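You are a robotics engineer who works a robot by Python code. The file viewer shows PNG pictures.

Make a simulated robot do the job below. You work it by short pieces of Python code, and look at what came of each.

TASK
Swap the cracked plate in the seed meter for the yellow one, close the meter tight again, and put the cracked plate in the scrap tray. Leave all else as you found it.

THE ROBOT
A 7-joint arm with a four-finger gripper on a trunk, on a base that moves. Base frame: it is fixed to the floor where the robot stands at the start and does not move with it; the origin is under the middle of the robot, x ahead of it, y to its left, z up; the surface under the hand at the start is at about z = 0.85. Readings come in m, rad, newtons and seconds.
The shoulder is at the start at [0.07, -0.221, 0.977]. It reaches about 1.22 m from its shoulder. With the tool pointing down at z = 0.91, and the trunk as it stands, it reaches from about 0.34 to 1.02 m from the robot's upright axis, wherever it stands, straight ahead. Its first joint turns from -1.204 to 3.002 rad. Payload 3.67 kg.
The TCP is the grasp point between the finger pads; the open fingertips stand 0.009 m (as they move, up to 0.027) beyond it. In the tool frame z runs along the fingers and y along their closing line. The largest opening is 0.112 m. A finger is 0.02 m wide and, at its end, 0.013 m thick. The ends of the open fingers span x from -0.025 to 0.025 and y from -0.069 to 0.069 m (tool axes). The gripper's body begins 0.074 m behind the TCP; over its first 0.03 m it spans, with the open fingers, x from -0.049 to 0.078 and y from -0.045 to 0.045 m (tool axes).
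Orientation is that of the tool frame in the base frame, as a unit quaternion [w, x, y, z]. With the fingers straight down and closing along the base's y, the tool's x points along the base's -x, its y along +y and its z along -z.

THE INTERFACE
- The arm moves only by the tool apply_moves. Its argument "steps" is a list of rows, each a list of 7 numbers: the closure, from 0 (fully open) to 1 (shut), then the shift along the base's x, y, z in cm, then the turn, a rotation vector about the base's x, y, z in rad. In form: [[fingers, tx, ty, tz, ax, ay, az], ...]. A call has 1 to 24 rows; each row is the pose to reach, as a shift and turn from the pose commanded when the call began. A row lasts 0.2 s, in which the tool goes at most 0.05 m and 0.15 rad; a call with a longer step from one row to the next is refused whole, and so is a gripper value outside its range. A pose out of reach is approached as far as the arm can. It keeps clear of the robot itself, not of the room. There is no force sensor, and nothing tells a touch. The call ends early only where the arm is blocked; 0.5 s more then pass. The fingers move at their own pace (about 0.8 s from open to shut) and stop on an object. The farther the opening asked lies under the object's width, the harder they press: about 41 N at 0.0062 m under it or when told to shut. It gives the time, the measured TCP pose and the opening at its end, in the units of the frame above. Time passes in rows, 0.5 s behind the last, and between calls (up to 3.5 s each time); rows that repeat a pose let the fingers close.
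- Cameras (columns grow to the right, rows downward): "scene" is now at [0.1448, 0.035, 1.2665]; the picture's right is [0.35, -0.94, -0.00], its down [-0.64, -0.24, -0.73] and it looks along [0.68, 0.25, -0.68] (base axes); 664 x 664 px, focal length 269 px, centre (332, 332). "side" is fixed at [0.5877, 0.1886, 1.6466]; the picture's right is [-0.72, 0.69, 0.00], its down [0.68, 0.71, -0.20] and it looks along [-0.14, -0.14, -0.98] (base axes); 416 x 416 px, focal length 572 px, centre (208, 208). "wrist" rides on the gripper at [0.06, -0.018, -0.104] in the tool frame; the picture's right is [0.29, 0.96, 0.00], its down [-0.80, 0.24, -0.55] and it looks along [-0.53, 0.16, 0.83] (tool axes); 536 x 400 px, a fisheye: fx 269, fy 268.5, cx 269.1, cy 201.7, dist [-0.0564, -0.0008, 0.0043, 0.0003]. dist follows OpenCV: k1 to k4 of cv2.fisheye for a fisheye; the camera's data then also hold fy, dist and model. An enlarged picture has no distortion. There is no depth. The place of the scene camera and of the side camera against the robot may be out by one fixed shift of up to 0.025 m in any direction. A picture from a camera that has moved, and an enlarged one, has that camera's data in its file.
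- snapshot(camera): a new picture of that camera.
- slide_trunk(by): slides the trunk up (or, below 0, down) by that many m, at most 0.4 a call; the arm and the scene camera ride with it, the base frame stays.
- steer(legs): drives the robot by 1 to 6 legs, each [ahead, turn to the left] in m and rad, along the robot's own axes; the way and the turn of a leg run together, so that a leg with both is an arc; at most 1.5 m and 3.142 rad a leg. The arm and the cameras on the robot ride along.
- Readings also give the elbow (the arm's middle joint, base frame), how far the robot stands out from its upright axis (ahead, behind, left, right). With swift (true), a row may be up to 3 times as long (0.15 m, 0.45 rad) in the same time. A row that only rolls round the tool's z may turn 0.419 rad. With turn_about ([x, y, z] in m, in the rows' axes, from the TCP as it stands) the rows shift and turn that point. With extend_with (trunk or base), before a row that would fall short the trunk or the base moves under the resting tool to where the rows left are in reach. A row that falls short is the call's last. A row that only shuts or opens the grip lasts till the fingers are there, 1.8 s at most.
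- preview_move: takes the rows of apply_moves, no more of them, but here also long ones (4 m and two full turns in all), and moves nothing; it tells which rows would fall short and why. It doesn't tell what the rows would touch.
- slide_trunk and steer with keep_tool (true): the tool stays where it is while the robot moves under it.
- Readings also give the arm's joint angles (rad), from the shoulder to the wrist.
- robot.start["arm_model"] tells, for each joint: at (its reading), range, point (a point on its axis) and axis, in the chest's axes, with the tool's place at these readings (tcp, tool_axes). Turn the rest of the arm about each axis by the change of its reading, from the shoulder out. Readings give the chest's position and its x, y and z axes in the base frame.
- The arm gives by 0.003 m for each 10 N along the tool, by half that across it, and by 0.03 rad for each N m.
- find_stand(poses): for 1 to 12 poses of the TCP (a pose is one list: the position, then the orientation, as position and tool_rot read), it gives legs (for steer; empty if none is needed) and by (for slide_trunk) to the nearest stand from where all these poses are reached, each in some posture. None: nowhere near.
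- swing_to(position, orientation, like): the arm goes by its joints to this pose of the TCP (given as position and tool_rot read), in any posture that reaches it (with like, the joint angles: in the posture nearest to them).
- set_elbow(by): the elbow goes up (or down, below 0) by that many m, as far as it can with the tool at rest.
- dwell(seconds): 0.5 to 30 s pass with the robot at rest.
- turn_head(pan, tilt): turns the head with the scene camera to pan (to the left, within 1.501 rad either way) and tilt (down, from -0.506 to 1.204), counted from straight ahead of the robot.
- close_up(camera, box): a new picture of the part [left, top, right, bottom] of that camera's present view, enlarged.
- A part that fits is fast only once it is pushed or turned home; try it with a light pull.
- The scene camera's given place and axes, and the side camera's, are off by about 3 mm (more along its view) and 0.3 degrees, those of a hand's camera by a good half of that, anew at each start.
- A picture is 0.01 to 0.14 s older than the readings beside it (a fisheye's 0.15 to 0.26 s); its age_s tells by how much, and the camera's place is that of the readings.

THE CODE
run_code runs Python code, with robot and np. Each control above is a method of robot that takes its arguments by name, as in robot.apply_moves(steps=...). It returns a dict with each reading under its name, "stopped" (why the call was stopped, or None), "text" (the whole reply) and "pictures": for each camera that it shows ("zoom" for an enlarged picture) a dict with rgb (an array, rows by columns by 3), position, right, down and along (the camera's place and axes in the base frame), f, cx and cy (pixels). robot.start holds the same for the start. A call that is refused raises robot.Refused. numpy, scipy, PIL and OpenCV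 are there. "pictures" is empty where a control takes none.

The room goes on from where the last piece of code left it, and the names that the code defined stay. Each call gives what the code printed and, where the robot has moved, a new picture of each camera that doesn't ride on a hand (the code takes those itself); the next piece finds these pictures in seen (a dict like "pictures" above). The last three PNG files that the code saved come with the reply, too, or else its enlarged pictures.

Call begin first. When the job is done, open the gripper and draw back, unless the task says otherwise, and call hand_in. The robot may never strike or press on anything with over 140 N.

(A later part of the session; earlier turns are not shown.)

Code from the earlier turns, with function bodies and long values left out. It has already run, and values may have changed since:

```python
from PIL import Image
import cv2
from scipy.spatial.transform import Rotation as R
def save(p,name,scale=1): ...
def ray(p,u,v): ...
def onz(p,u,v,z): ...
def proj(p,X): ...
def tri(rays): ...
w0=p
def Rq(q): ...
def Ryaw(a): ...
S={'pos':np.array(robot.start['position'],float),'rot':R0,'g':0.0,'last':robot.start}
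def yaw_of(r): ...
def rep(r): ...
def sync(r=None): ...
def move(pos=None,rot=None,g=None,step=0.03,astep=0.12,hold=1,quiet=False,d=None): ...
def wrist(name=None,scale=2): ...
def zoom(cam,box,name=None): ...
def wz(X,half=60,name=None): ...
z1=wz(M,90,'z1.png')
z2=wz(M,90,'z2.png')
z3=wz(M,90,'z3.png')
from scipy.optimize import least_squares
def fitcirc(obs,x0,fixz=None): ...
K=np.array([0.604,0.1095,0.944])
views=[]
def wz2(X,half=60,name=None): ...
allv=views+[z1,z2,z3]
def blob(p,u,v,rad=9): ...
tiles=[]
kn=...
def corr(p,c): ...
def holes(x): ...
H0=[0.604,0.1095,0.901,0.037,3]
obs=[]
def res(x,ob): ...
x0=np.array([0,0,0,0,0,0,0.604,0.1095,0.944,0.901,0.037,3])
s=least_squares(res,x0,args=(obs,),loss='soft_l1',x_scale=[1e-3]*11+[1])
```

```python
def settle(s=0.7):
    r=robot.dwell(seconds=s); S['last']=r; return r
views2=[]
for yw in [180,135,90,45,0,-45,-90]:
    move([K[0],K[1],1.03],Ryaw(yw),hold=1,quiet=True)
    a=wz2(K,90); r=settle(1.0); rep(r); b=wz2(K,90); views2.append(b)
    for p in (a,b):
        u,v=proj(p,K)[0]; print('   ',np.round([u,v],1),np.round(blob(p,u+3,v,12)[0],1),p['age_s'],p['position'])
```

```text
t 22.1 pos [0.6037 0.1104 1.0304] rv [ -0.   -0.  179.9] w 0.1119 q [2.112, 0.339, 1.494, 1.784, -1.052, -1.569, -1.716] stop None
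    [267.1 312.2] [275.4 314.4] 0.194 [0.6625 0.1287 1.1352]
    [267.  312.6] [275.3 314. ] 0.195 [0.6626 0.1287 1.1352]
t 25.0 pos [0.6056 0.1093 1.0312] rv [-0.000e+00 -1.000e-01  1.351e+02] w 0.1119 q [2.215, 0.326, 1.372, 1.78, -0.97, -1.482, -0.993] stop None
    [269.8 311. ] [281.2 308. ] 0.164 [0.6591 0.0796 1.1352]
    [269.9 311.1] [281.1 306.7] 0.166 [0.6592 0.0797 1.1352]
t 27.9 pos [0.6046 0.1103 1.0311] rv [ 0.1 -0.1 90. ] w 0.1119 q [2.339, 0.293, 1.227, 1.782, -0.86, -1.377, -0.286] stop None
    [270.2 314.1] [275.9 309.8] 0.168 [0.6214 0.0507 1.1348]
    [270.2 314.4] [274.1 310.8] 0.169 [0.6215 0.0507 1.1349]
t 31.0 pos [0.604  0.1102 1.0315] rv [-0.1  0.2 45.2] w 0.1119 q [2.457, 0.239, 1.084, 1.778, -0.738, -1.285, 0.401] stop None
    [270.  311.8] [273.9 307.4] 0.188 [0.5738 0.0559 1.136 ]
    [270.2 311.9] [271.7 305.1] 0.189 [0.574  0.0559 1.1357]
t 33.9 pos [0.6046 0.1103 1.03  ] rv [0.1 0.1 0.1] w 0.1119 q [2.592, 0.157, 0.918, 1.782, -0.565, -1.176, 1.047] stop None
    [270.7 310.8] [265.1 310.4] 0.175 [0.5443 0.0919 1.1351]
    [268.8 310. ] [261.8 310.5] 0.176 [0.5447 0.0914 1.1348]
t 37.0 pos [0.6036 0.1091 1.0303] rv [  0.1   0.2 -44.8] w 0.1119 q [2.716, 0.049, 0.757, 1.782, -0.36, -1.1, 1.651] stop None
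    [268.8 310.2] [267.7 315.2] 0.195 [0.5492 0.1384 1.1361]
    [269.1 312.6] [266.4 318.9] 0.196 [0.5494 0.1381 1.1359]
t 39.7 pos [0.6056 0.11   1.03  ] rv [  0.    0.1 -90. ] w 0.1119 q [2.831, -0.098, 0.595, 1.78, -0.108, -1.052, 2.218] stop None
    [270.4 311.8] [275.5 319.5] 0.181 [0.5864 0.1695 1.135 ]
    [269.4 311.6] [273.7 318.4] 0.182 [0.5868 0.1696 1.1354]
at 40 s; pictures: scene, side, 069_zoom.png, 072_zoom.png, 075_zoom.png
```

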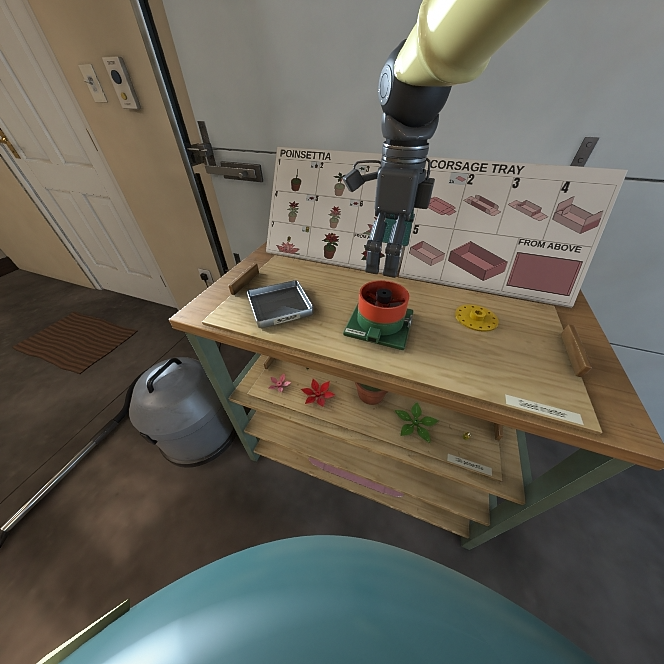

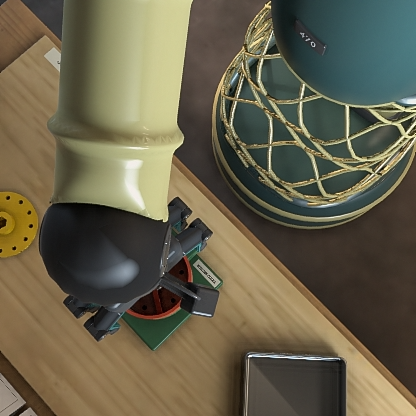

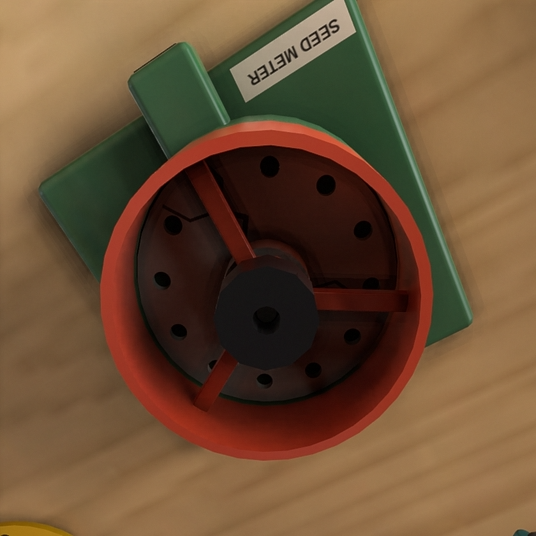

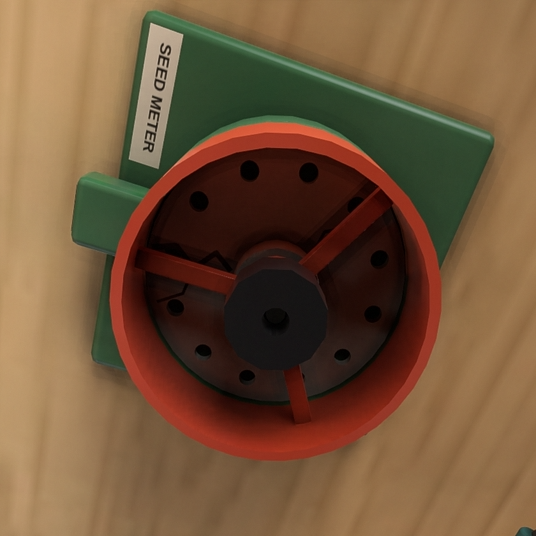

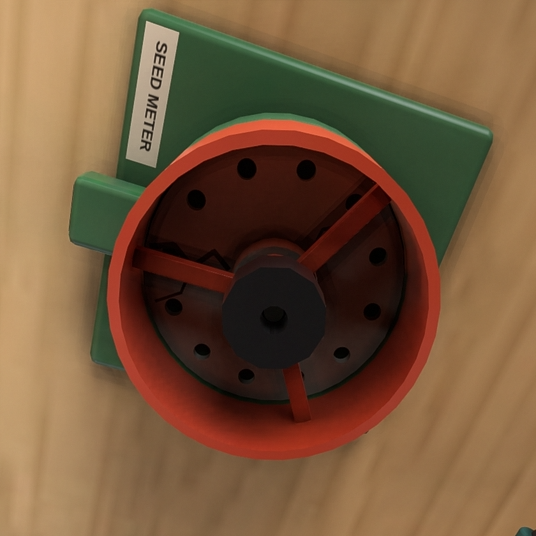

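```python
move([K[0],K[1],1.03],Ryaw(10),hold=1)
fs=[];fw=[]
for g in [0,0.55,0.72,1.0]:
    r=move(g=g,hold=5)
    fs.append(zoom('scene',[345,195,455,305])); fw.append(wrist())
    fs[-1]['tp']=np.array(r['position']); fw[-1]['tp']=np.array(r['position']);fw[-1]['tr']=Rq(r['tool_rot']); fw[-1]['w']=r['width']
    print(proj(fs[-1],r['position']),proj(fw[-1],r['position']))
save(np.vstack([np.hstack([v['rgb'] for v in fs[:2]]),np.hstack([v['rgb'] for v in fs[2:]])]),'v.png')
save(np.vstack([np.hstack([v['rgb'] for v in fw[:2]]),np.hstack([v['rgb'] for v in fw[2:]])]),'v2.png',1.4)
```

```text
t 43.2 pos [0.6053 0.1096 1.0316] rv [-0.1 -0.3 10.1] w 0.1119 q [2.56, 0.18, 0.96, 1.78, -0.614, -1.203, 0.909] stop None
t 44.5 pos [0.6056 0.1092 1.0315] rv [-0.1 -0.3 10.1] w 0.1119 q [2.562, 0.18, 0.958, 1.78, -0.613, -1.203, 0.911] stop None
[[221.75119725 360.63792101]] [[266.28167958 189.3660415 ]]
t 46.5 pos [0.6052 0.1104 1.0312] rv [ 0.  -0.2 10.1] w 0.0503 q [2.56, 0.18, 0.958, 1.78, -0.614, -1.203, 0.909] stop None
[[217.45797982 361.48156015]] [[270.28896237 189.67788248]]
t 48.1 pos [0.6055 0.1108 1.0321] rv [ 0.  -0.2 10.1] w 0.0312 q [2.56, 0.18, 0.958, 1.778, -0.613, -1.203, 0.909] stop None
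[[216.75540606 358.08949259]] [[269.52625009 190.38360387]]
t 49.7 pos [0.6057 0.1105 1.0319] rv [ 0.  -0.2 10.1] w 0.0 q [2.56, 0.18, 0.958, 1.778, -0.613, -1.203, 0.909] stop None
[[217.79002945 358.56937298]] [[269.01860632 194.43234701]]
at 50 s; pictures: scene, side, v.png, v2.png
```

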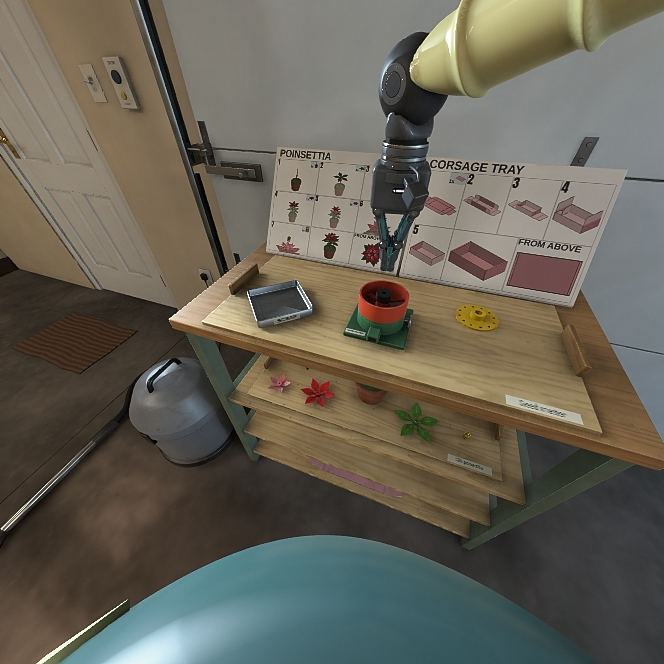

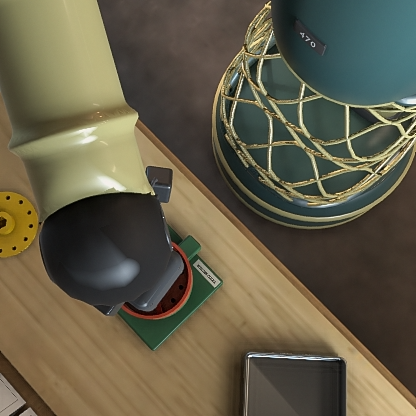

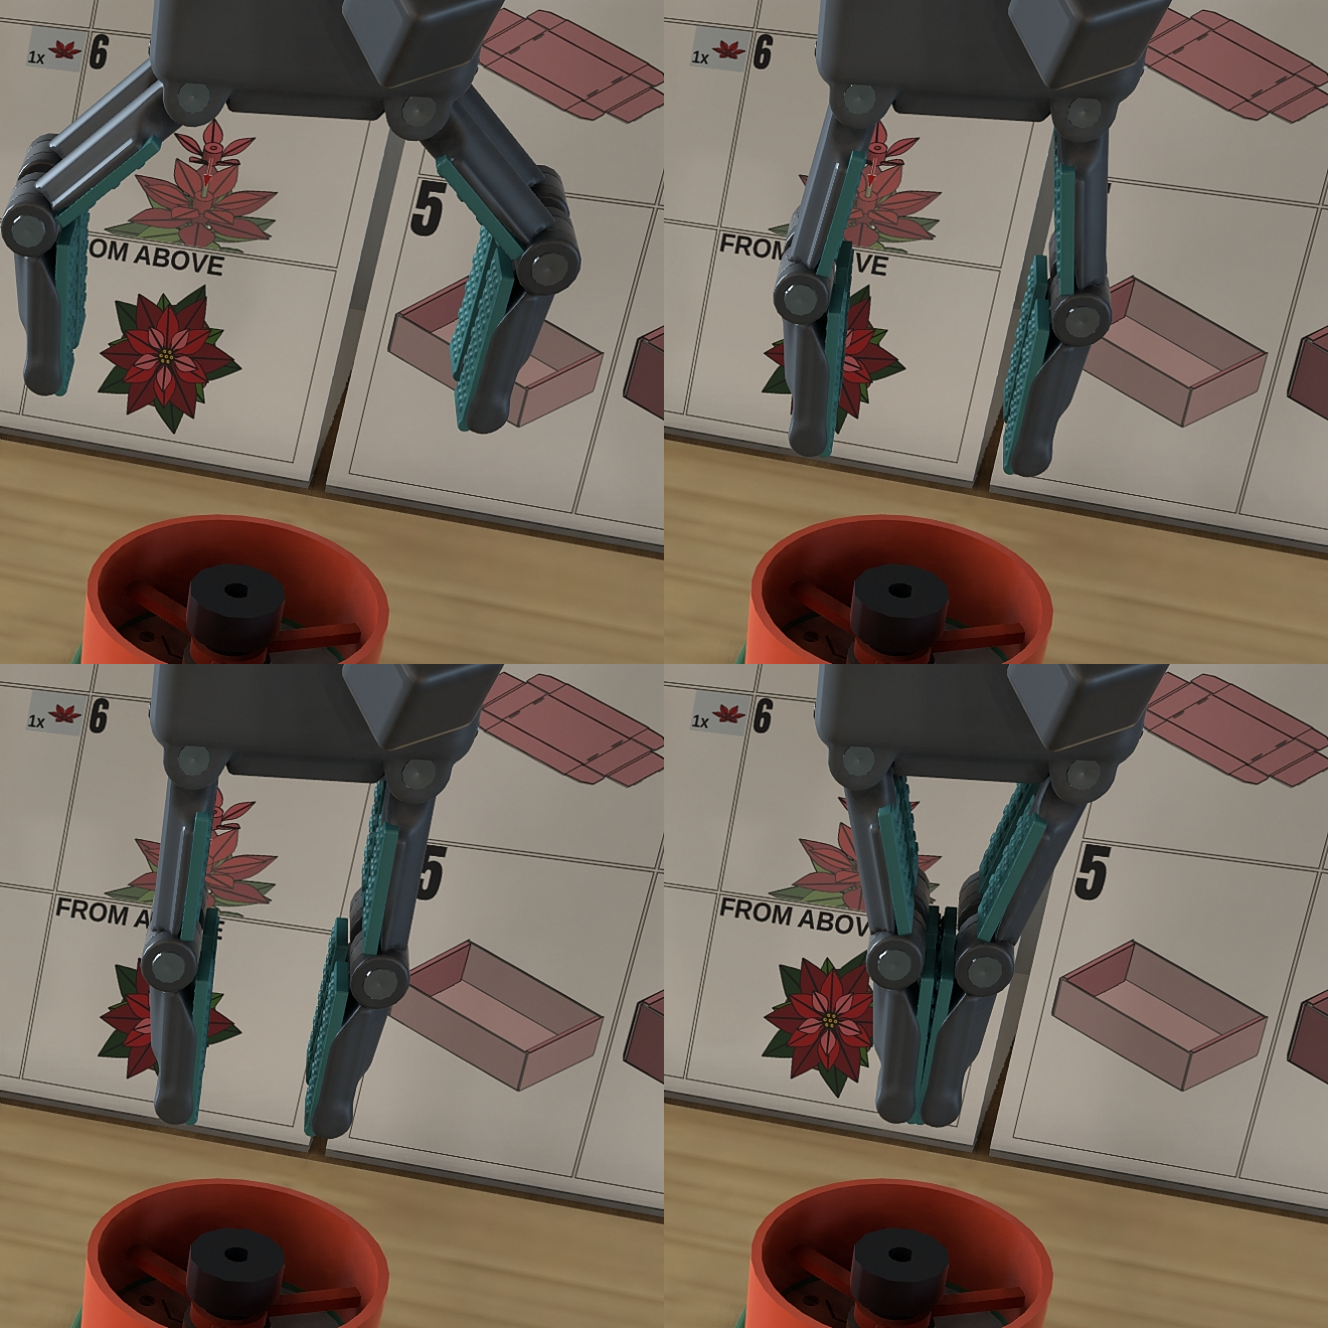

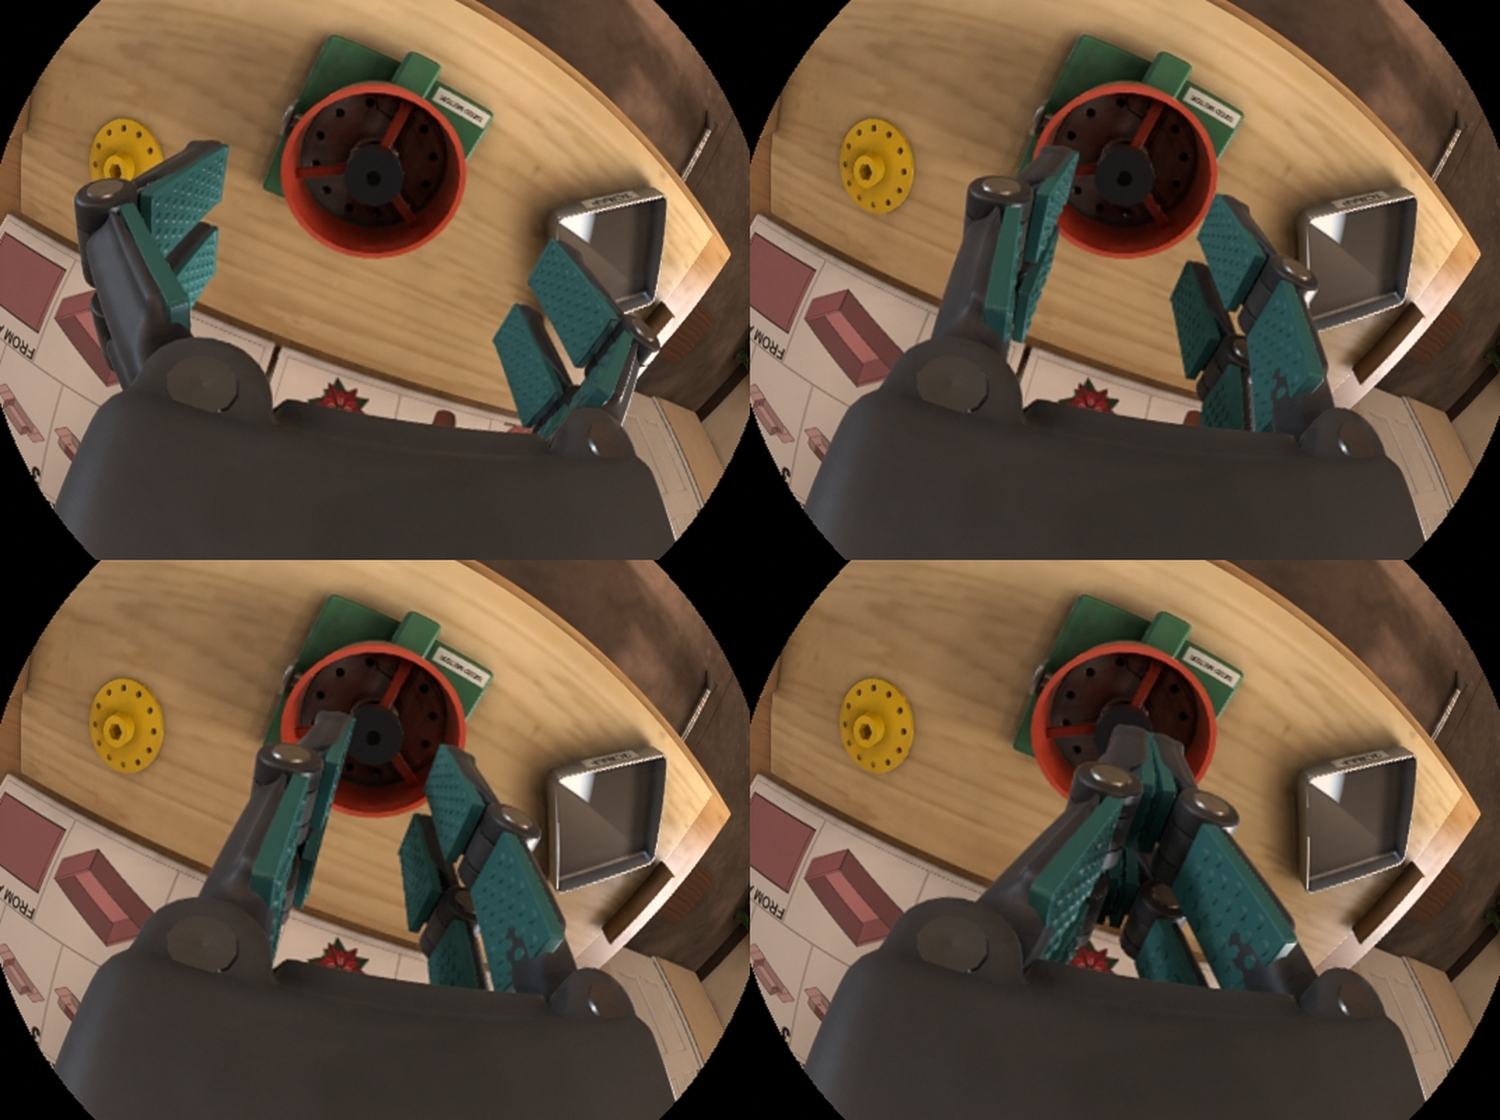

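```python
r=move(g=0,hold=5)
# nominal camera in tool frame, averaged
ps=views+views2+fw
Bs=[ (p['tr'].inv().apply(np.array([p['right'],p['down'],p['along']]))) for p in ps]
Bm=np.mean(Bs,0); Pm=np.mean([p['tr'].inv().apply(np.array(p['position'])-p['tp']) for p in ps],0)
U,_,Vt=np.linalg.svd(Bm); Bm=U@Vt
print(Bm,Pm)
def toolcam(p,cal=None):
    q=dict(p); q['position']=Pm.copy(); q['right'],q['down'],q['along']=Bm
    return q if cal is None else corr(q,cal)
zl=zoom('wrist',[90,90,210,210]); zr=zoom('wrist',[330,150,450,270])
pts=np.array([[x,y,0.009] for y in (-0.056,0.056) for x in (0.025,0.005,-0.005,-0.025)])
out=[]
for z in (zl,zr):
    im=cv2.resize(z['rgb'],None,fx=1.5,fy=1.5,interpolation=cv2.INTER_CUBIC)
    for u,v in proj(toolcam(z),pts): 
        if 0<u<536 and 0<v<536: cv2.circle(im,(int(u*1.5),int(v*1.5)),3,(255,0,0),-1); print(round(u,1),round(v,1))
    out.append(im)
save(np.hstack(out),'v.png')
```

```text
t 51.9 pos [0.606  0.111  1.0304] rv [ 0.  -0.2 10.1] w 0.1114 q [2.56, 0.18, 0.958, 1.778, -0.613, -1.203, 0.909] stop None
[[ 2.87556287e-01  9.57763740e-01 -2.28569200e-05]
 [-7.97642462e-01  2.39468715e-01 -5.53553284e-01]
 [-5.30167790e-01  1.59195959e-01  8.32813762e-01]] [ 0.05997808 -0.01798687 -0.10449165]
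369.0 149.1
361.3 286.3
357.9 346.0
352.0 451.2
219.0 114.3
149.9 224.5
119.3 273.3
64.5 360.8
at 52 s; pictures: scene, side, v.png
```

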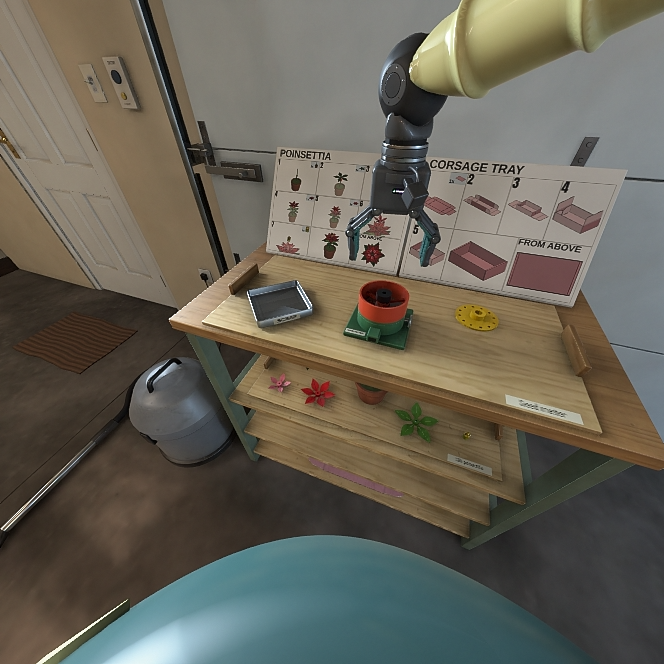

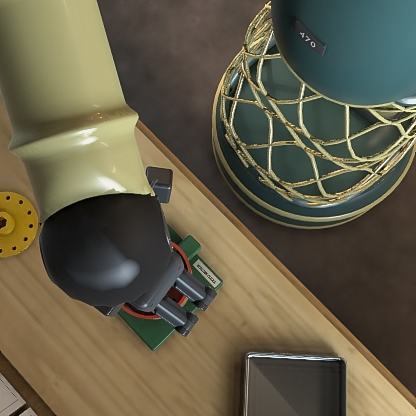

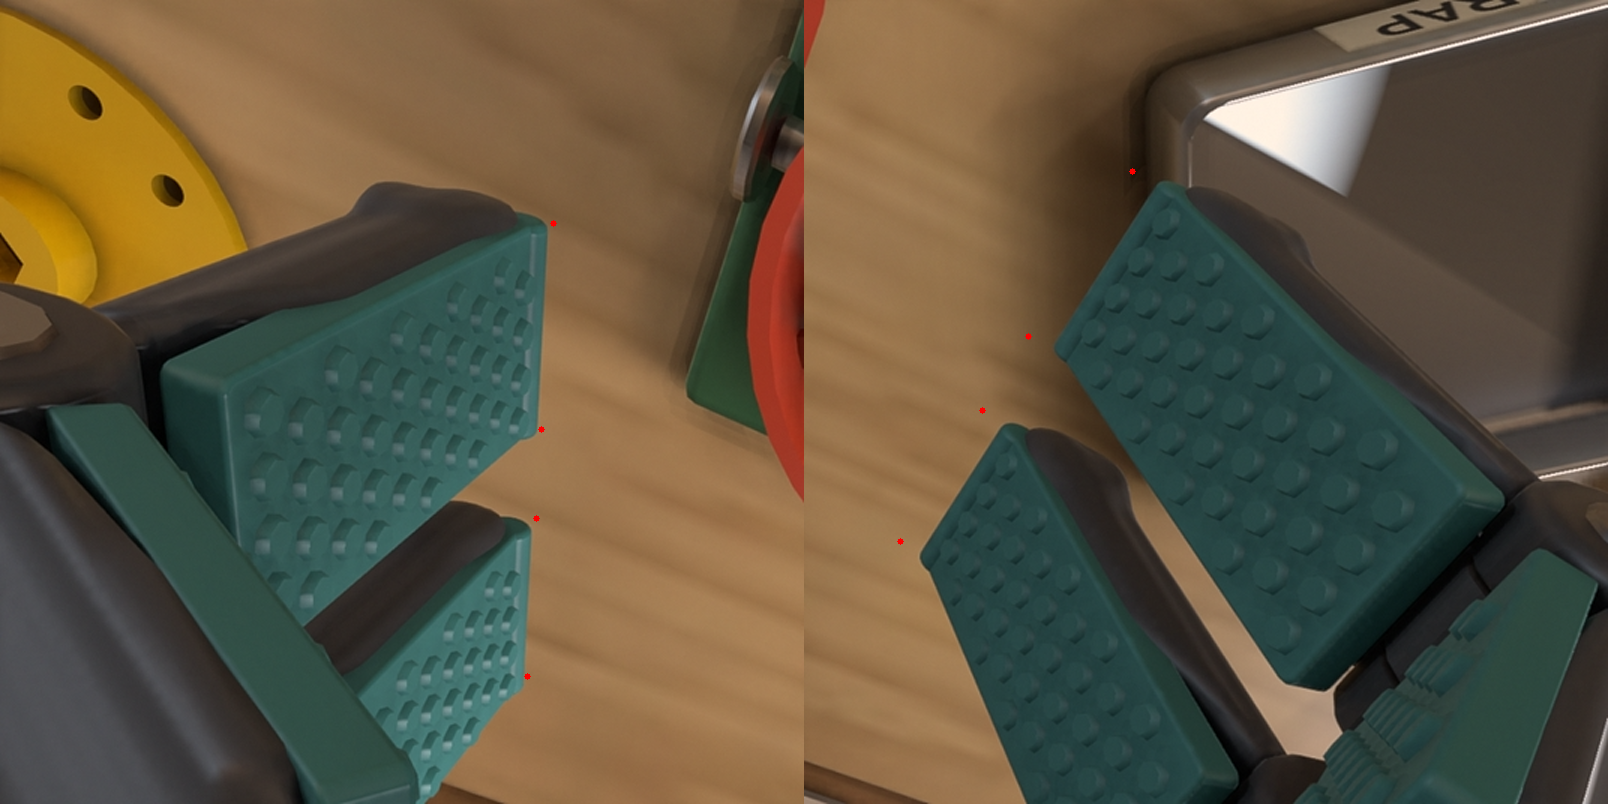

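```python
padobs=np.array([(547,226),(538,438),(531,524),(524,686),(353,181),(249,353),(200,423),(114,560)])/1.5
allv=views+[z1,z2,z3]+views2
kn2=kn+[tuple(blob(p,*(proj(p,K)[0]+[3,0]),12)[0]+[0.3,1.5]) for p in views2]
obs=[]
for i,p in enumerate(allv):
    off=np.array(kn2[i])-proj(p,K)[0]
    uv=proj(p,holes([0.604,0.1095,0.9028,0.0374,0.5]))+off
    for j,(u,v) in enumerate(uv):
        try: c,a=blob(p,u,v,10)
        except Exception as e: continue
        if np.hypot(*(c-[u,v]))<6 and 120<a<400: obs.append((i,j,c,a))
N=len(allv); print(len(obs))
def res(x):
    out=[]; pv=x[16:].reshape(N,6)
    cv_=[corr(p,x[:6]+pv[i]) for i,p in enumerate(allv)]; H=holes([x[6],x[7],*x[9:12]])
    for i,j,c,a in obs: out+=list((proj(cv_[i],H[j])[0]-c)/0.7)
    for p,k in zip(cv_,kn2): out+=list((proj(p,x[6:9])[0]-k)/0.7)
    out+=list((pv[:,:3]/0.0012).ravel())+list((pv[:,3:]/0.004).ravel())
    e,hw,xo,xi=x[12:16]
    pts=np.array([[xx,y,e] for y in (-hw,hw) for xx in (xo,xi,-xi,-xo)])
    pr=np.vstack([proj(toolcam(zl,x[:6]),pts[:4]),proj(toolcam(zr,x[:6]),pts[4:])])
    out+=list(((pr-padobs)/1.5).ravel())
    out+=[(e-0.009)/0.001,(hw-0.056)/0.001,(xo-0.025)/0.0005,(xi-0.005)/0.001]
    out+=list(x[:3]/0.0015)+list(x[3:6]/0.003)
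    return np.array(out)
x0=np.r_[0,0,0,0,0,0,0.604,0.1095,0.944,0.901,0.037,0.5,0.009,0.056,0.025,0.005,np.zeros(6*N)]
s=least_squares(res,x0,loss='soft_l1',x_scale=[1e-3]*11+[1]+[1e-3]*(4+6*N))
print(np.round(s.x[:16],4)); print(np.round(s.fun[-26:],1)); print(np.sqrt(np.mean(s.fun**2)))
print(np.round(s.x[16:].reshape(N,6)*1000,1))
CAL=s.x[:6].copy(); K=s.x[6:9].copy()
```

```text
132
[-9.000e-04 -7.000e-04  1.600e-03  1.900e-03 -7.000e-04 -3.000e-04
  6.045e-01  1.076e-01  9.434e-01  9.023e-01  3.730e-02  4.290e-01
  8.300e-03  5.650e-02  2.510e-02  4.800e-03]
[ 0.6 -0.3 -0.6 -0.1  0.4  0.3 -0.4  0.5  0.7  0.7 -1.4 -0.4  0.2 -0.1
  0.2 -1.3 -0.7  0.5  0.2 -0.2 -0.6 -0.5  1.1  0.6 -0.2 -0.1]
1.1808763420108719
[[-0.4 -0.2  0.   0.8 -1.1 -1. ]
 [-0.7  0.   0.2 -1.5 -1.7  0.8]
 [ 0.3  1.5  0.5 -0.3  0.7  1. ]
 [ 0.4  0.1 -0.   1.4  0.7  1.4]
 [-0.1  0.6 -0.8  2.5 -1.2 -0.7]
 [-0.9  0.7 -0.7 -0.3 -0.8 -2.6]
 [-0.4  0.5 -0.1  0.2 -2.1 -0.4]
 [ 0.2 -0.3  0.1  0.8  0.4  2.8]
 [-0.4 -0.1  0.2 -0.3 -3.8 -0.9]
 [-0.2 -0.8  0.5  0.9  0.2  0.8]
 [-0.7  0.3  0.9 -0.5 -0.7 -0.5]
 [ 0.5 -0.3  0.  -1.1  5.4  1.8]
 [ 0.2 -0.4 -0.7 -0.6  1.1  0.1]
 [-0.4 -0.5  0.2 -1.6  1.2 -1. ]]
at 52 s; pictures: none, as the robot has not moved
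```

```python
def G(w): return float(np.clip(1-w/0.1119,0,1))
def ext(w): 
    L=0.0546; return 0.0265-(L-np.sqrt(L*L-((w-0.031)/2)**2))
def circ(c,r,n=72,ph=0):
    a=np.radians(ph)+np.linspace(0,2*np.pi,n+1); return np.stack([c[0]+r*np.cos(a),c[1]+r*np.sin(a),np.full(n+1,c[2])],1)
def draw(im,p,P,col=(0,255,0),sc=1,dots=False):
    uv=(proj(p,P)+0.5)*sc-0.5
    if dots:
        for u,v in uv: cv2.circle(im,(int(round(u)),int(round(v))),2,col,-1)
    else: cv2.polylines(im,[np.round(uv*16).astype(np.int32)],False,col,1,cv2.LINE_AA,4)
def gam(p,g=0.55,sc=1):
    im=(255*(p['rgb']/255.)**g).astype(np.uint8)
    return np.ascontiguousarray(cv2.resize(im,None,fx=sc,fy=sc,interpolation=cv2.INTER_CUBIC)) if sc!=1 else np.ascontiguousarray(im)
def tz(dz,half=50):
    u,v=proj(toolcam(w0,CAL),[0,0,dz])[0]
    p=zoom('wrist',[u-half,v-half,u+half,v+half]); return toolcam(p,CAL),p
def look(ztop,radii,name='v.png',half=50,sc=1.6,g=0.55):
    dz=S['last']['position'][2]-ztop
    t,p=tz(dz,half); im=gam(t,g,sc)
    for r_ in radii: draw(im,t,circ([0,0,dz],r_),sc=sc,dots=True)
    if name: save(im,name)
    t['dz']=dz; t['im']=im; t['world']=corr(p,CAL)
    return t
def tool_off(t,u,v,dz=None):
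    X=onz(t,u,v,t['dz'] if dz is None else dz); return X, S['rot'].apply([X[0],X[1],0])
move([K[0],K[1],1.03],Ryaw(-90),g=G(0.042))
move([K[0],K[1],0.976],step=0.015,hold=3)
t=look(K[2],[0.004,0.0156])
zoom('scene',[345,240,435,330],'s.png');
```

```text
t 55.4 pos [0.6055 0.1082 1.03  ] rv [  0.    0.3 -89.8] w 0.0421 q [2.829, -0.093, 0.595, 1.782, -0.11, -1.052, 2.217] stop None
t 56.9 pos [0.6049 0.1076 0.9763] rv [ -0.1   0.3 -89.7] w 0.0421 q [2.789, -0.12, 0.579, 1.836, -0.113, -0.951, 2.217] stop None
at 57 s; pictures: scene, side, v.png, s.png
```

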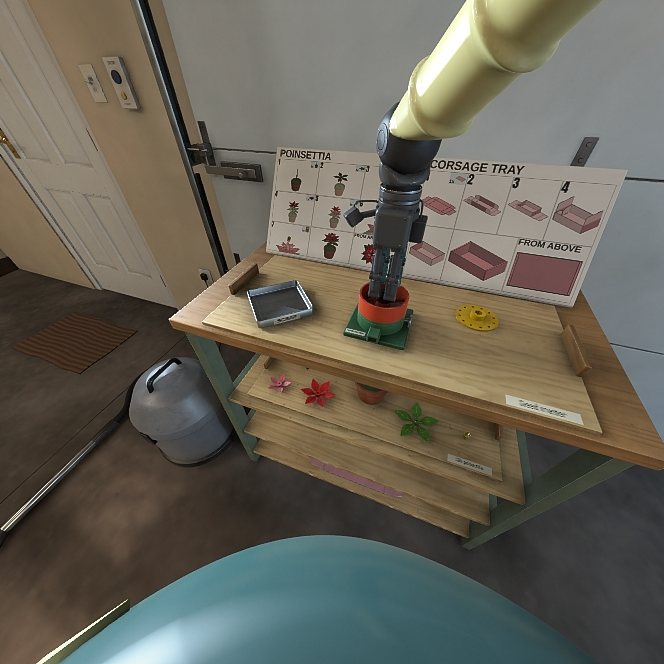

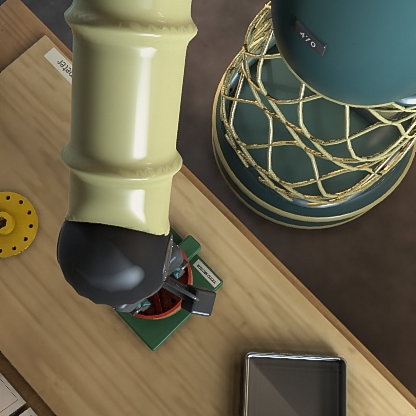

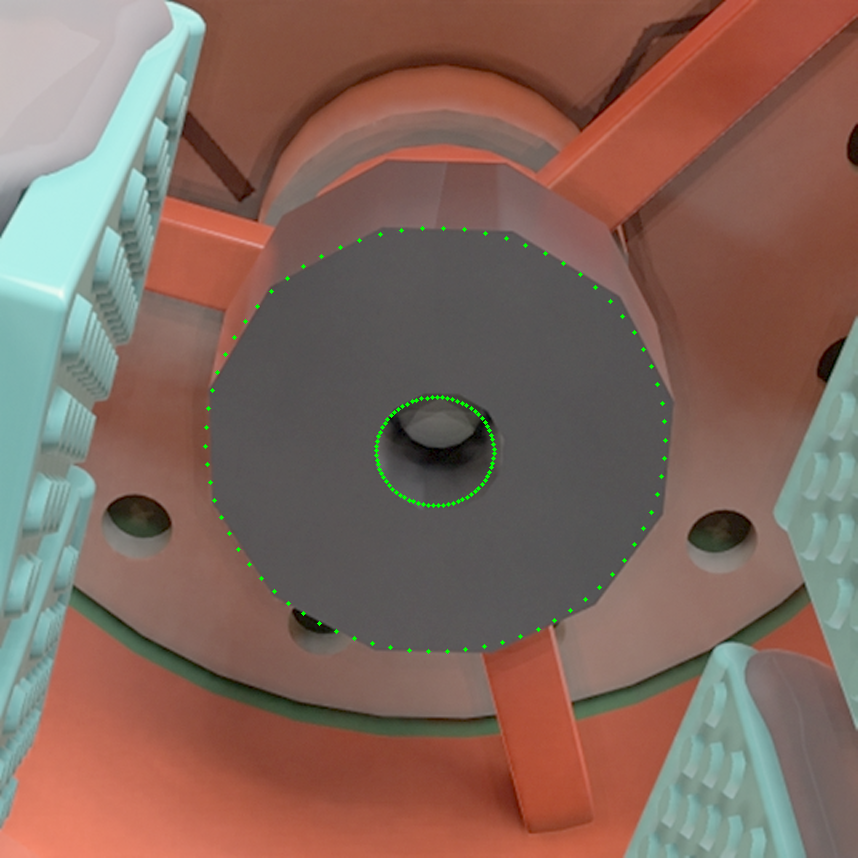

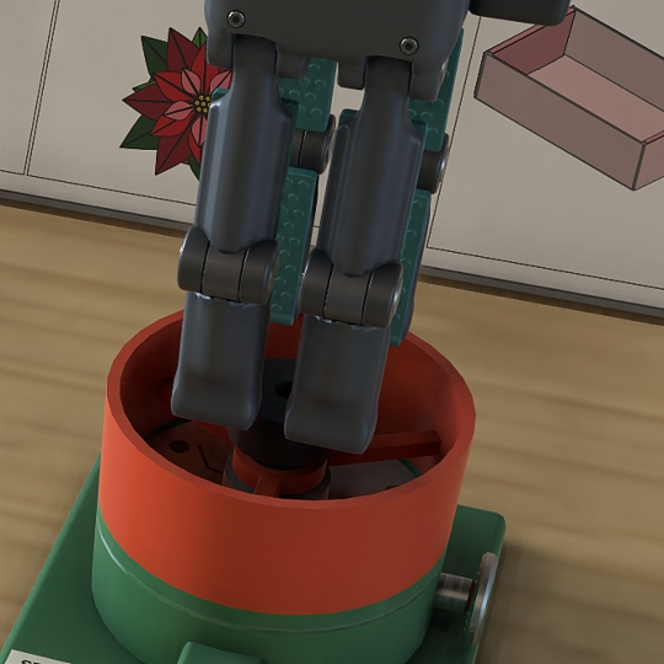

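```python
V=np.array([(382,228),(513,232),(620,297),(673,403),(662,515),(597,603),(491,653),(377,650),(273,594),(213,500),(210,387),(271,287)])/1.6
P=np.array([onz(t,u,v,t['dz']) for u,v in V]); c=P.mean(0); print(c)
print(np.round(np.degrees(np.arctan2(P[:,1]-c[1],P[:,0]-c[0])),1), np.round(np.hypot(P[:,1]-c[1],P[:,0]-c[0]),4))
# knob bottom: vertices (387,159),(505,163)
for (u,v),i in (((387,159),0),((505,163),1)):
    o,d=ray(t,u/1.6,v/1.6); s_=(P[i,0]-o[0])/d[0]; print('bottom',o+s_*d - P[i])
# spoke end, top face
tw=t['world']
print(tri([ray(corr(z1,CAL),110+755/3,130+782/3),ray(corr(z2,CAL),110+800/3,130+672/3),ray(corr(z3,CAL),110+497/3,130+833/3)]))
print(tri([ray(corr(z1,CAL),110+224/3,130+618/3),ray(corr(z2,CAL),110+219/3,130+539/3)]))
```

```text
[5.70530961e-05 3.76378000e-04 3.29110145e-02]
[-3.040e+01 -1.000e-01  2.990e+01  6.030e+01  9.030e+01  1.194e+02
  1.499e+02  1.794e+02 -1.495e+02 -1.196e+02 -8.960e+01 -6.010e+01] [0.0161 0.016  0.016  0.016  0.0161 0.0161 0.0161 0.0161 0.0161 0.016
 0.0161 0.0161]
bottom [0.         0.00012765 0.01437664]
bottom [ 0.00000000e+00 -6.92335040e-05  1.41390404e-02]
(array([0.62945823, 0.14755249, 0.92115126]), [0.0010813890566041464, 0.0008216666767454792, 0.0010757360095988997])
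(array([0.63111396, 0.06985898, 0.9190989 ]), [0.00027347832889109563, 0.0002734783288910538])
at 57 s; pictures: none, as the robot has not moved
```

```python
sref=zoom('scene',[335,265,435,365])
move([K[0],K[1],0.958],step=0.006,hold=2)
move(g=1.0,hold=5)
ta=look(K[2],[0.004,0.016],name=None,half=60,sc=1.3)
r=move(rot=Ryaw(-60),astep=0.06,hold=3); print(r['text'])
tb=look(K[2],[0.004,0.016],name=None,half=60,sc=1.3)
save(np.hstack([ta['im'],tb['im']]),'v.png')
s1=zoom('scene',[335,265,435,365]); save(np.hstack([sref['rgb'],s1['rgb']]),'s.png')
```

```text
t 58.2 pos [0.6048 0.1063 0.9581] rv [ -0.1   0.3 -89.7] w 0.0421 q [2.772, -0.129, 0.576, 1.854, -0.119, -0.915, 2.22] stop None
t 59.8 pos [0.6057 0.1063 0.9591] rv [ -0.1   0.3 -89.7] w 0.0275 q [2.773, -0.129, 0.576, 1.852, -0.117, -0.916, 2.22] stop None
t 62.3 pos [0.6058 0.1065 0.9591] rv [ -0.2   0.  -60.3] w 0.0275 q [2.7, -0.03, 0.674, 1.848, -0.307, -0.949, 1.869] stop None
t: 62.3
position: [0.6058, 0.1065, 0.9591]
tool_rot: [0.0, 0.502, 0.865, -0.002]
width: 0.0275
joint angles: [2.7, -0.03, 0.674, 1.848, -0.307, -0.949, 1.869]
elbow: [0.3167, -0.1828, 1.4323]
joints allow a turn about the tool's z of: [1.222, -5.585]
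trunk travel left (down, up): [-0.425, 0.415]
robot x, y, heading: [-0.0016, 0.0025, 0.001]
stands out: [0.674, 0.28, 0.3, 0.3]
chest position: [0.0007, 0.0005, 0.976]
chest axes: [[1.0, 0.0, -0.0001], [0.0, 1.0, 0.0003], [0.0001, -0.0003, 1.0]]
head pan, tilt: [0.356, 0.754]
at 62 s; pictures: scene, side, v.png, s.png
```

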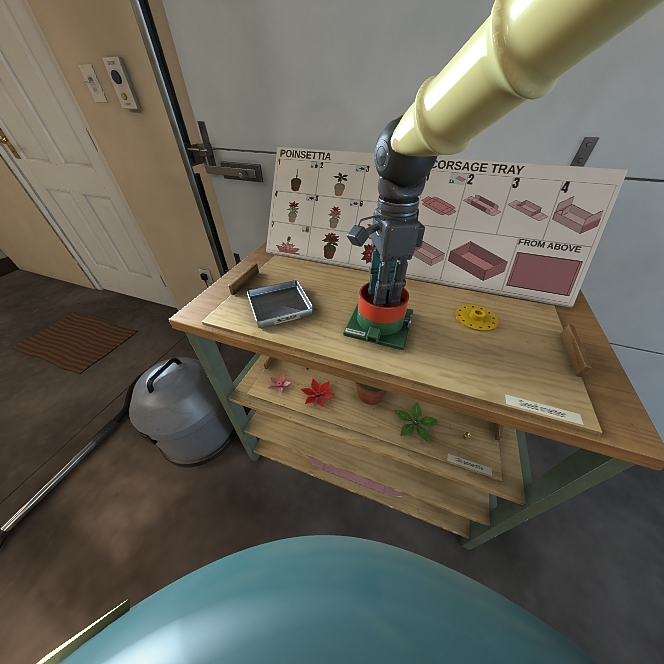

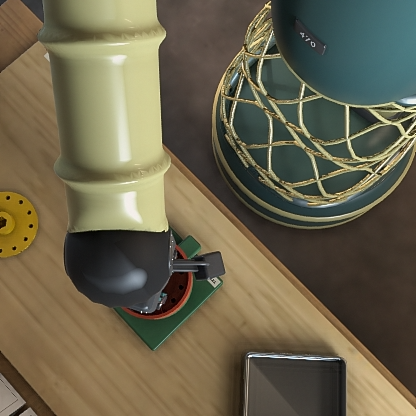

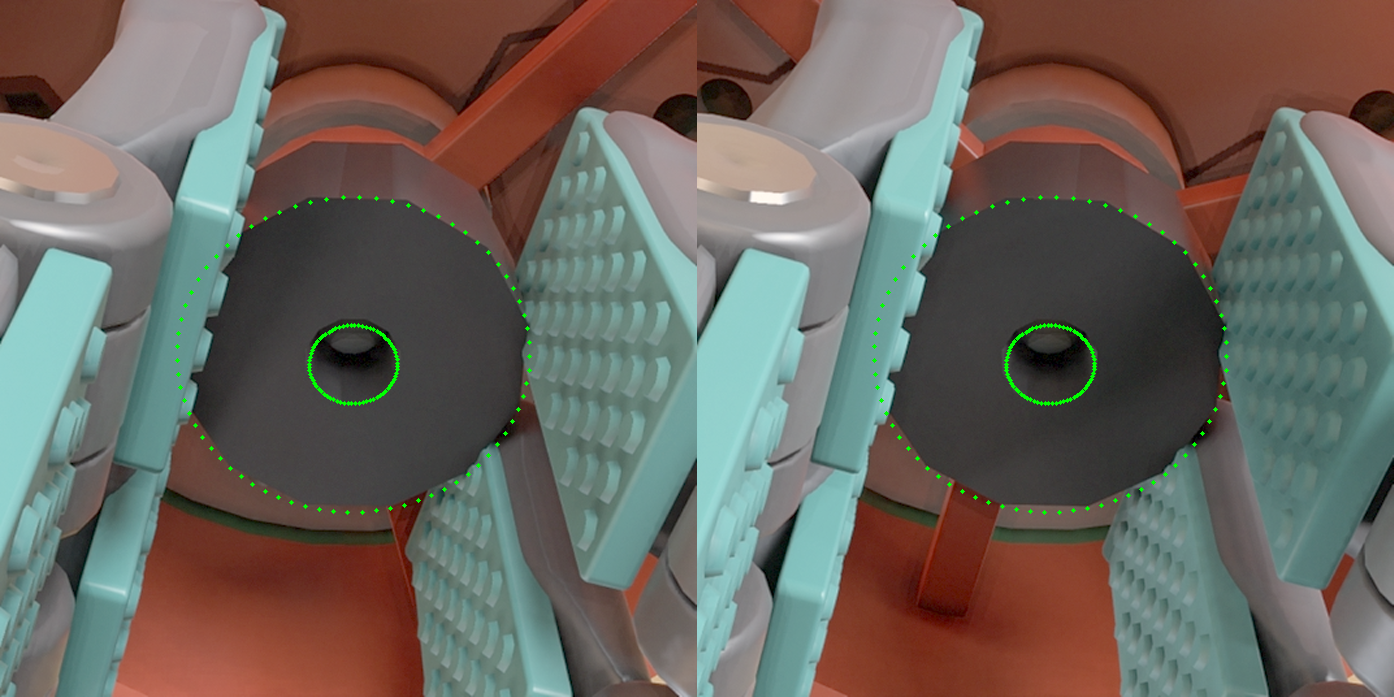

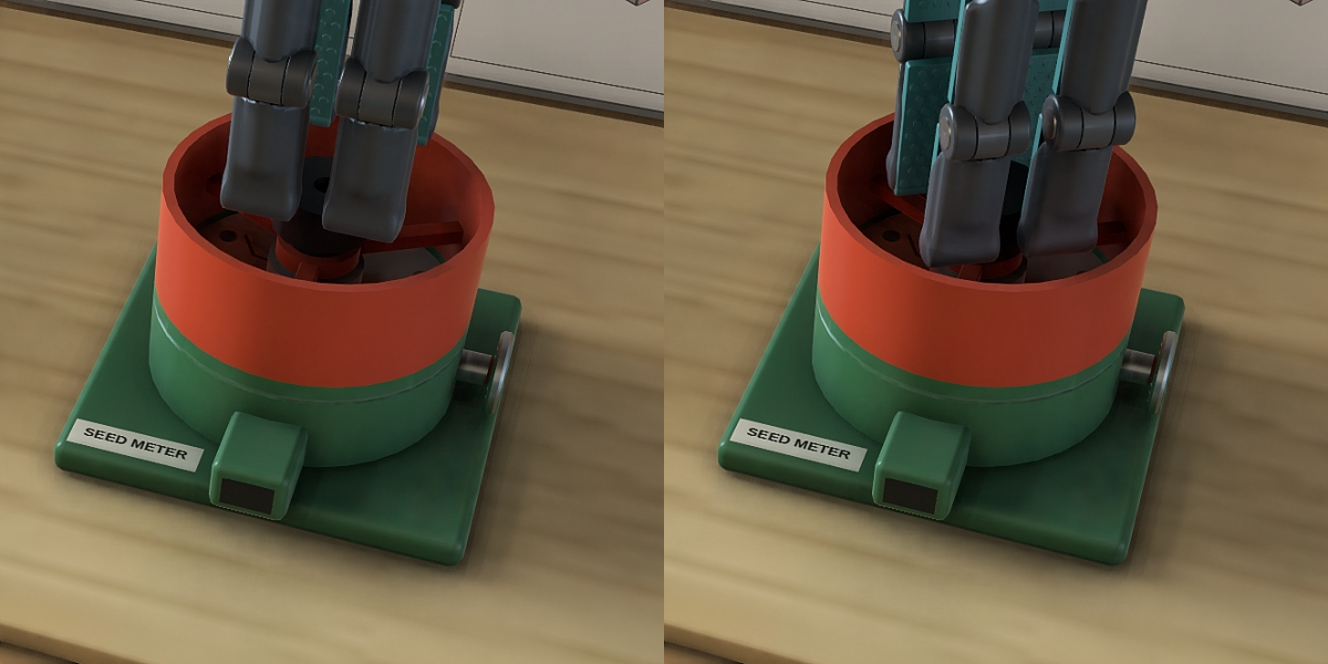

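```python
r=move([K[0]+0.0005,K[1]-0.0005,0.9585],rot=Ryaw(15),astep=0.1,hold=2)
ta=look(K[2],[0.004,0.016],name=None,half=60,sc=1.3)
r=move([K[0]+0.0005,K[1]-0.0005,0.959],rot=Ryaw(90),astep=0.1,hold=2)
tb=look(K[2],[0.004,0.016],name=None,half=60,sc=1.3)
save(np.hstack([ta['im'],tb['im']]),'v.png')
move(g=G(0.042),hold=4)
move([K[0],K[1],0.99],step=0.015)
s1=zoom('scene',[335,265,435,365]); save(np.hstack([gam(sref,0.7),gam(s1,0.7)]),'s.png')
```

```text
t 65.6 pos [0.6056 0.1066 0.9594] rv [ 0.  -0.1 14.9] w 0.0275 q [2.503, 0.166, 0.923, 1.852, -0.684, -1.087, 0.871] stop None
t 68.9 pos [0.6057 0.1065 0.9596] rv [ 0.3 -0.  90.2] w 0.0275 q [2.286, 0.29, 1.173, 1.85, -0.929, -1.274, -0.251] stop None
t 70.3 pos [0.6062 0.1091 0.9598] rv [ 0.3 -0.  90. ] w 0.0413 q [2.286, 0.288, 1.171, 1.85, -0.929, -1.274, -0.251] stop None
t 71.3 pos [0.6045 0.1095 0.991 ] rv [ 0.3 -0.  90. ] w 0.0413 q [2.318, 0.291, 1.189, 1.824, -0.89, -1.312, -0.274] stop None
at 71 s; pictures: scene, side, v.png, s.png
```

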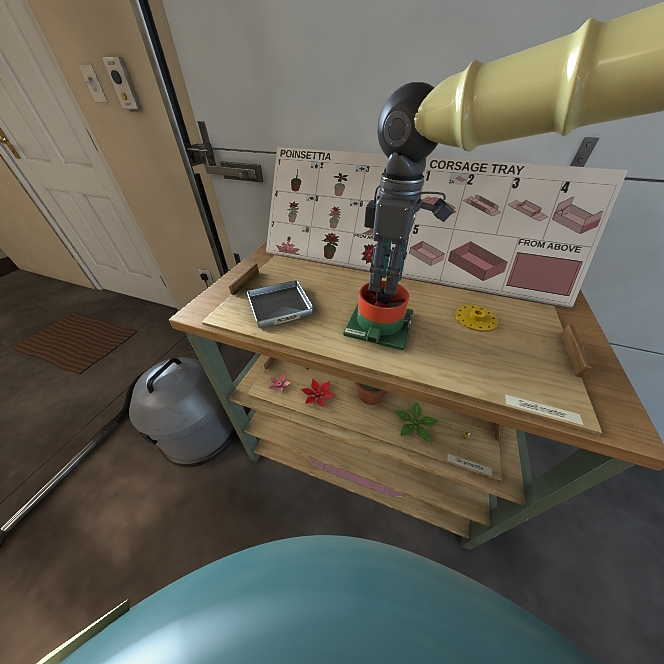

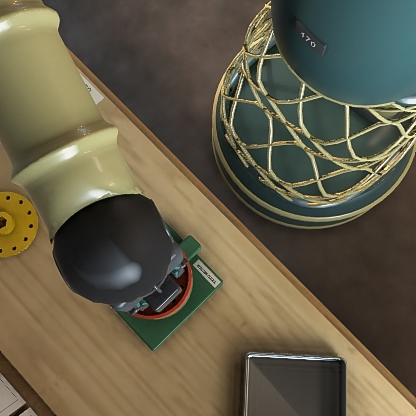

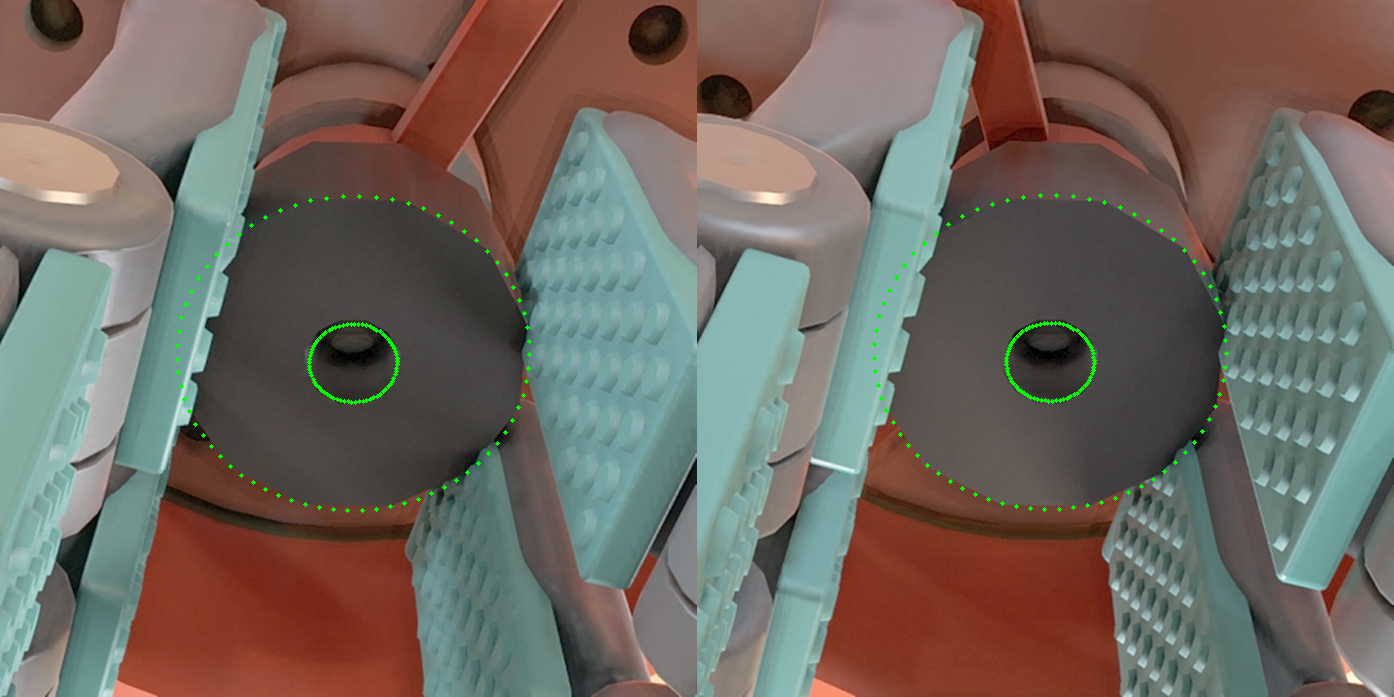

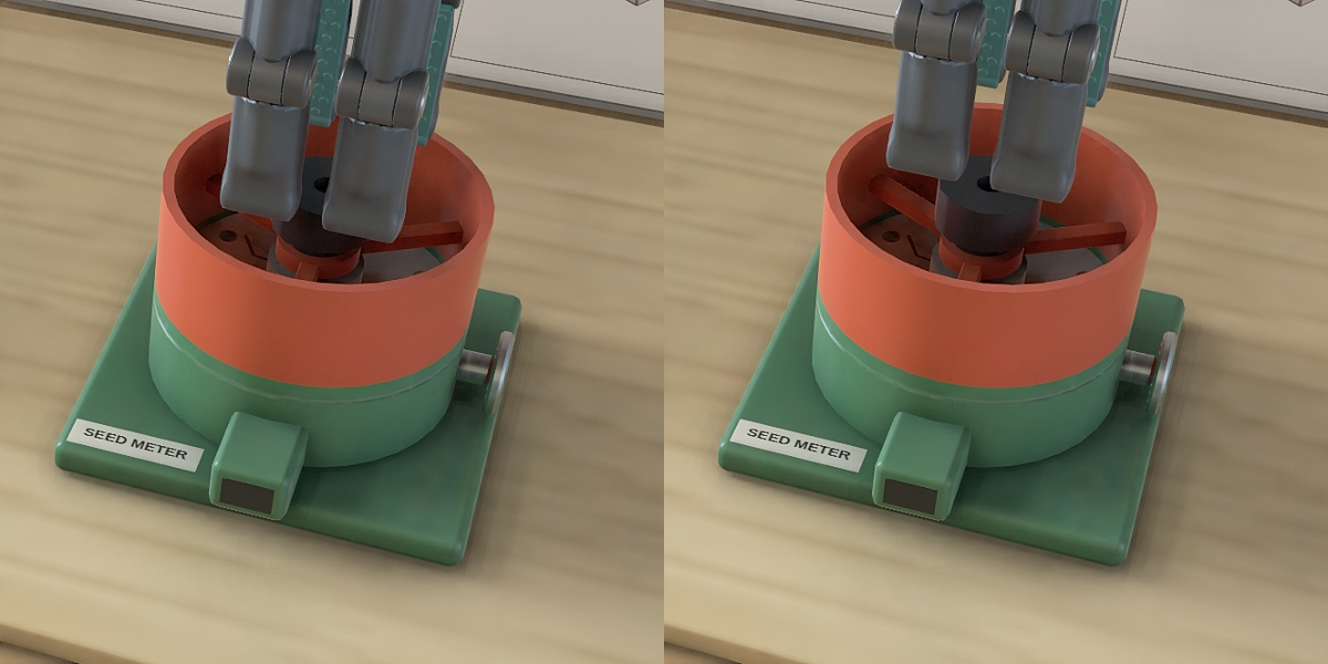

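```python
C=np.array([0.6056,0.1066])
import os; print(sorted(os.listdir('.'))[:8])
s0=np.array(Image.open('002_zoom.png').convert('RGB'))
def knob_v(im,v0=185):
    g=cv2.GaussianBlur(im.astype(np.float32).sum(2),(0,0),1)
    ref=cv2.GaussianBlur(s0.astype(np.float32).sum(2),(0,0),1)
    def mt(box,sr):
        l,t_,r_,b=box
        m=cv2.matchTemplate(g[t_-sr:b+sr,l-4:r_+4],ref[t_:b,l:r_],cv2.TM_CCOEFF_NORMED)
        j,i=np.unravel_index(m.argmax(),m.shape)
        f=lambda a,b_,c:0.5*(a-c)/(a-2*b_+c)
        dj=f(m[j-1,i],m[j,i],m[j+1,i]) if 0<j<m.shape[0]-1 else 0
        return j+dj-sr,i-4,m.max()
    a=mt((325,168,395,203),40); b=mt((100,415,240,475),5)
    return np.round(-(a[0]-b[0])/2.75,2),np.round(a,2),np.round(b,2)
def kpic(name=None):
    p=zoom('scene',[330,265,430,365],name); return p
move([C[0],C[1],1.0],quiet=True)
move(rot=Ryaw(0),astep=0.3,quiet=True); move(rot=Ryaw(-120),astep=0.3)
p=kpic('s.png'); print(knob_v(p['rgb']))
turned=180
def stroke_open(zk,rise):
    move([C[0],C[1],0.975+zk],step=0.015,quiet=True)
    move([C[0],C[1],0.958+zk],step=0.008,hold=1,quiet=True)
    move(g=1.0,hold=4)
    for k,yw in enumerate((15,150)):
        r=move([C[0],C[1],0.9588+zk+rise*(k+1)/2],rot=Ryaw(yw),astep=0.13,hold=1)
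        if r['stopped']: return
    return look(K[2]+zk+rise,[0.004,0.016],half=60,sc=1.3)
t=stroke_open(0.0005,0.001); turned+=270
```

```text
['.link', '.mark', '.new', '.shown', 'now.json', 'pics', 'printed.txt', 's.png']
Traceback (most recent call last):
  File "code18", line 3, in <module>
    s0=np.array(Image.open('002_zoom.png').convert('RGB'))
                ~~~~~~~~~~^^^^^^^^^^^^^^^^
FileNotFoundError: [Errno 2] No such file or directory: '002_zoom.png'
at 71 s; pictures: none, as the robot has not moved
```

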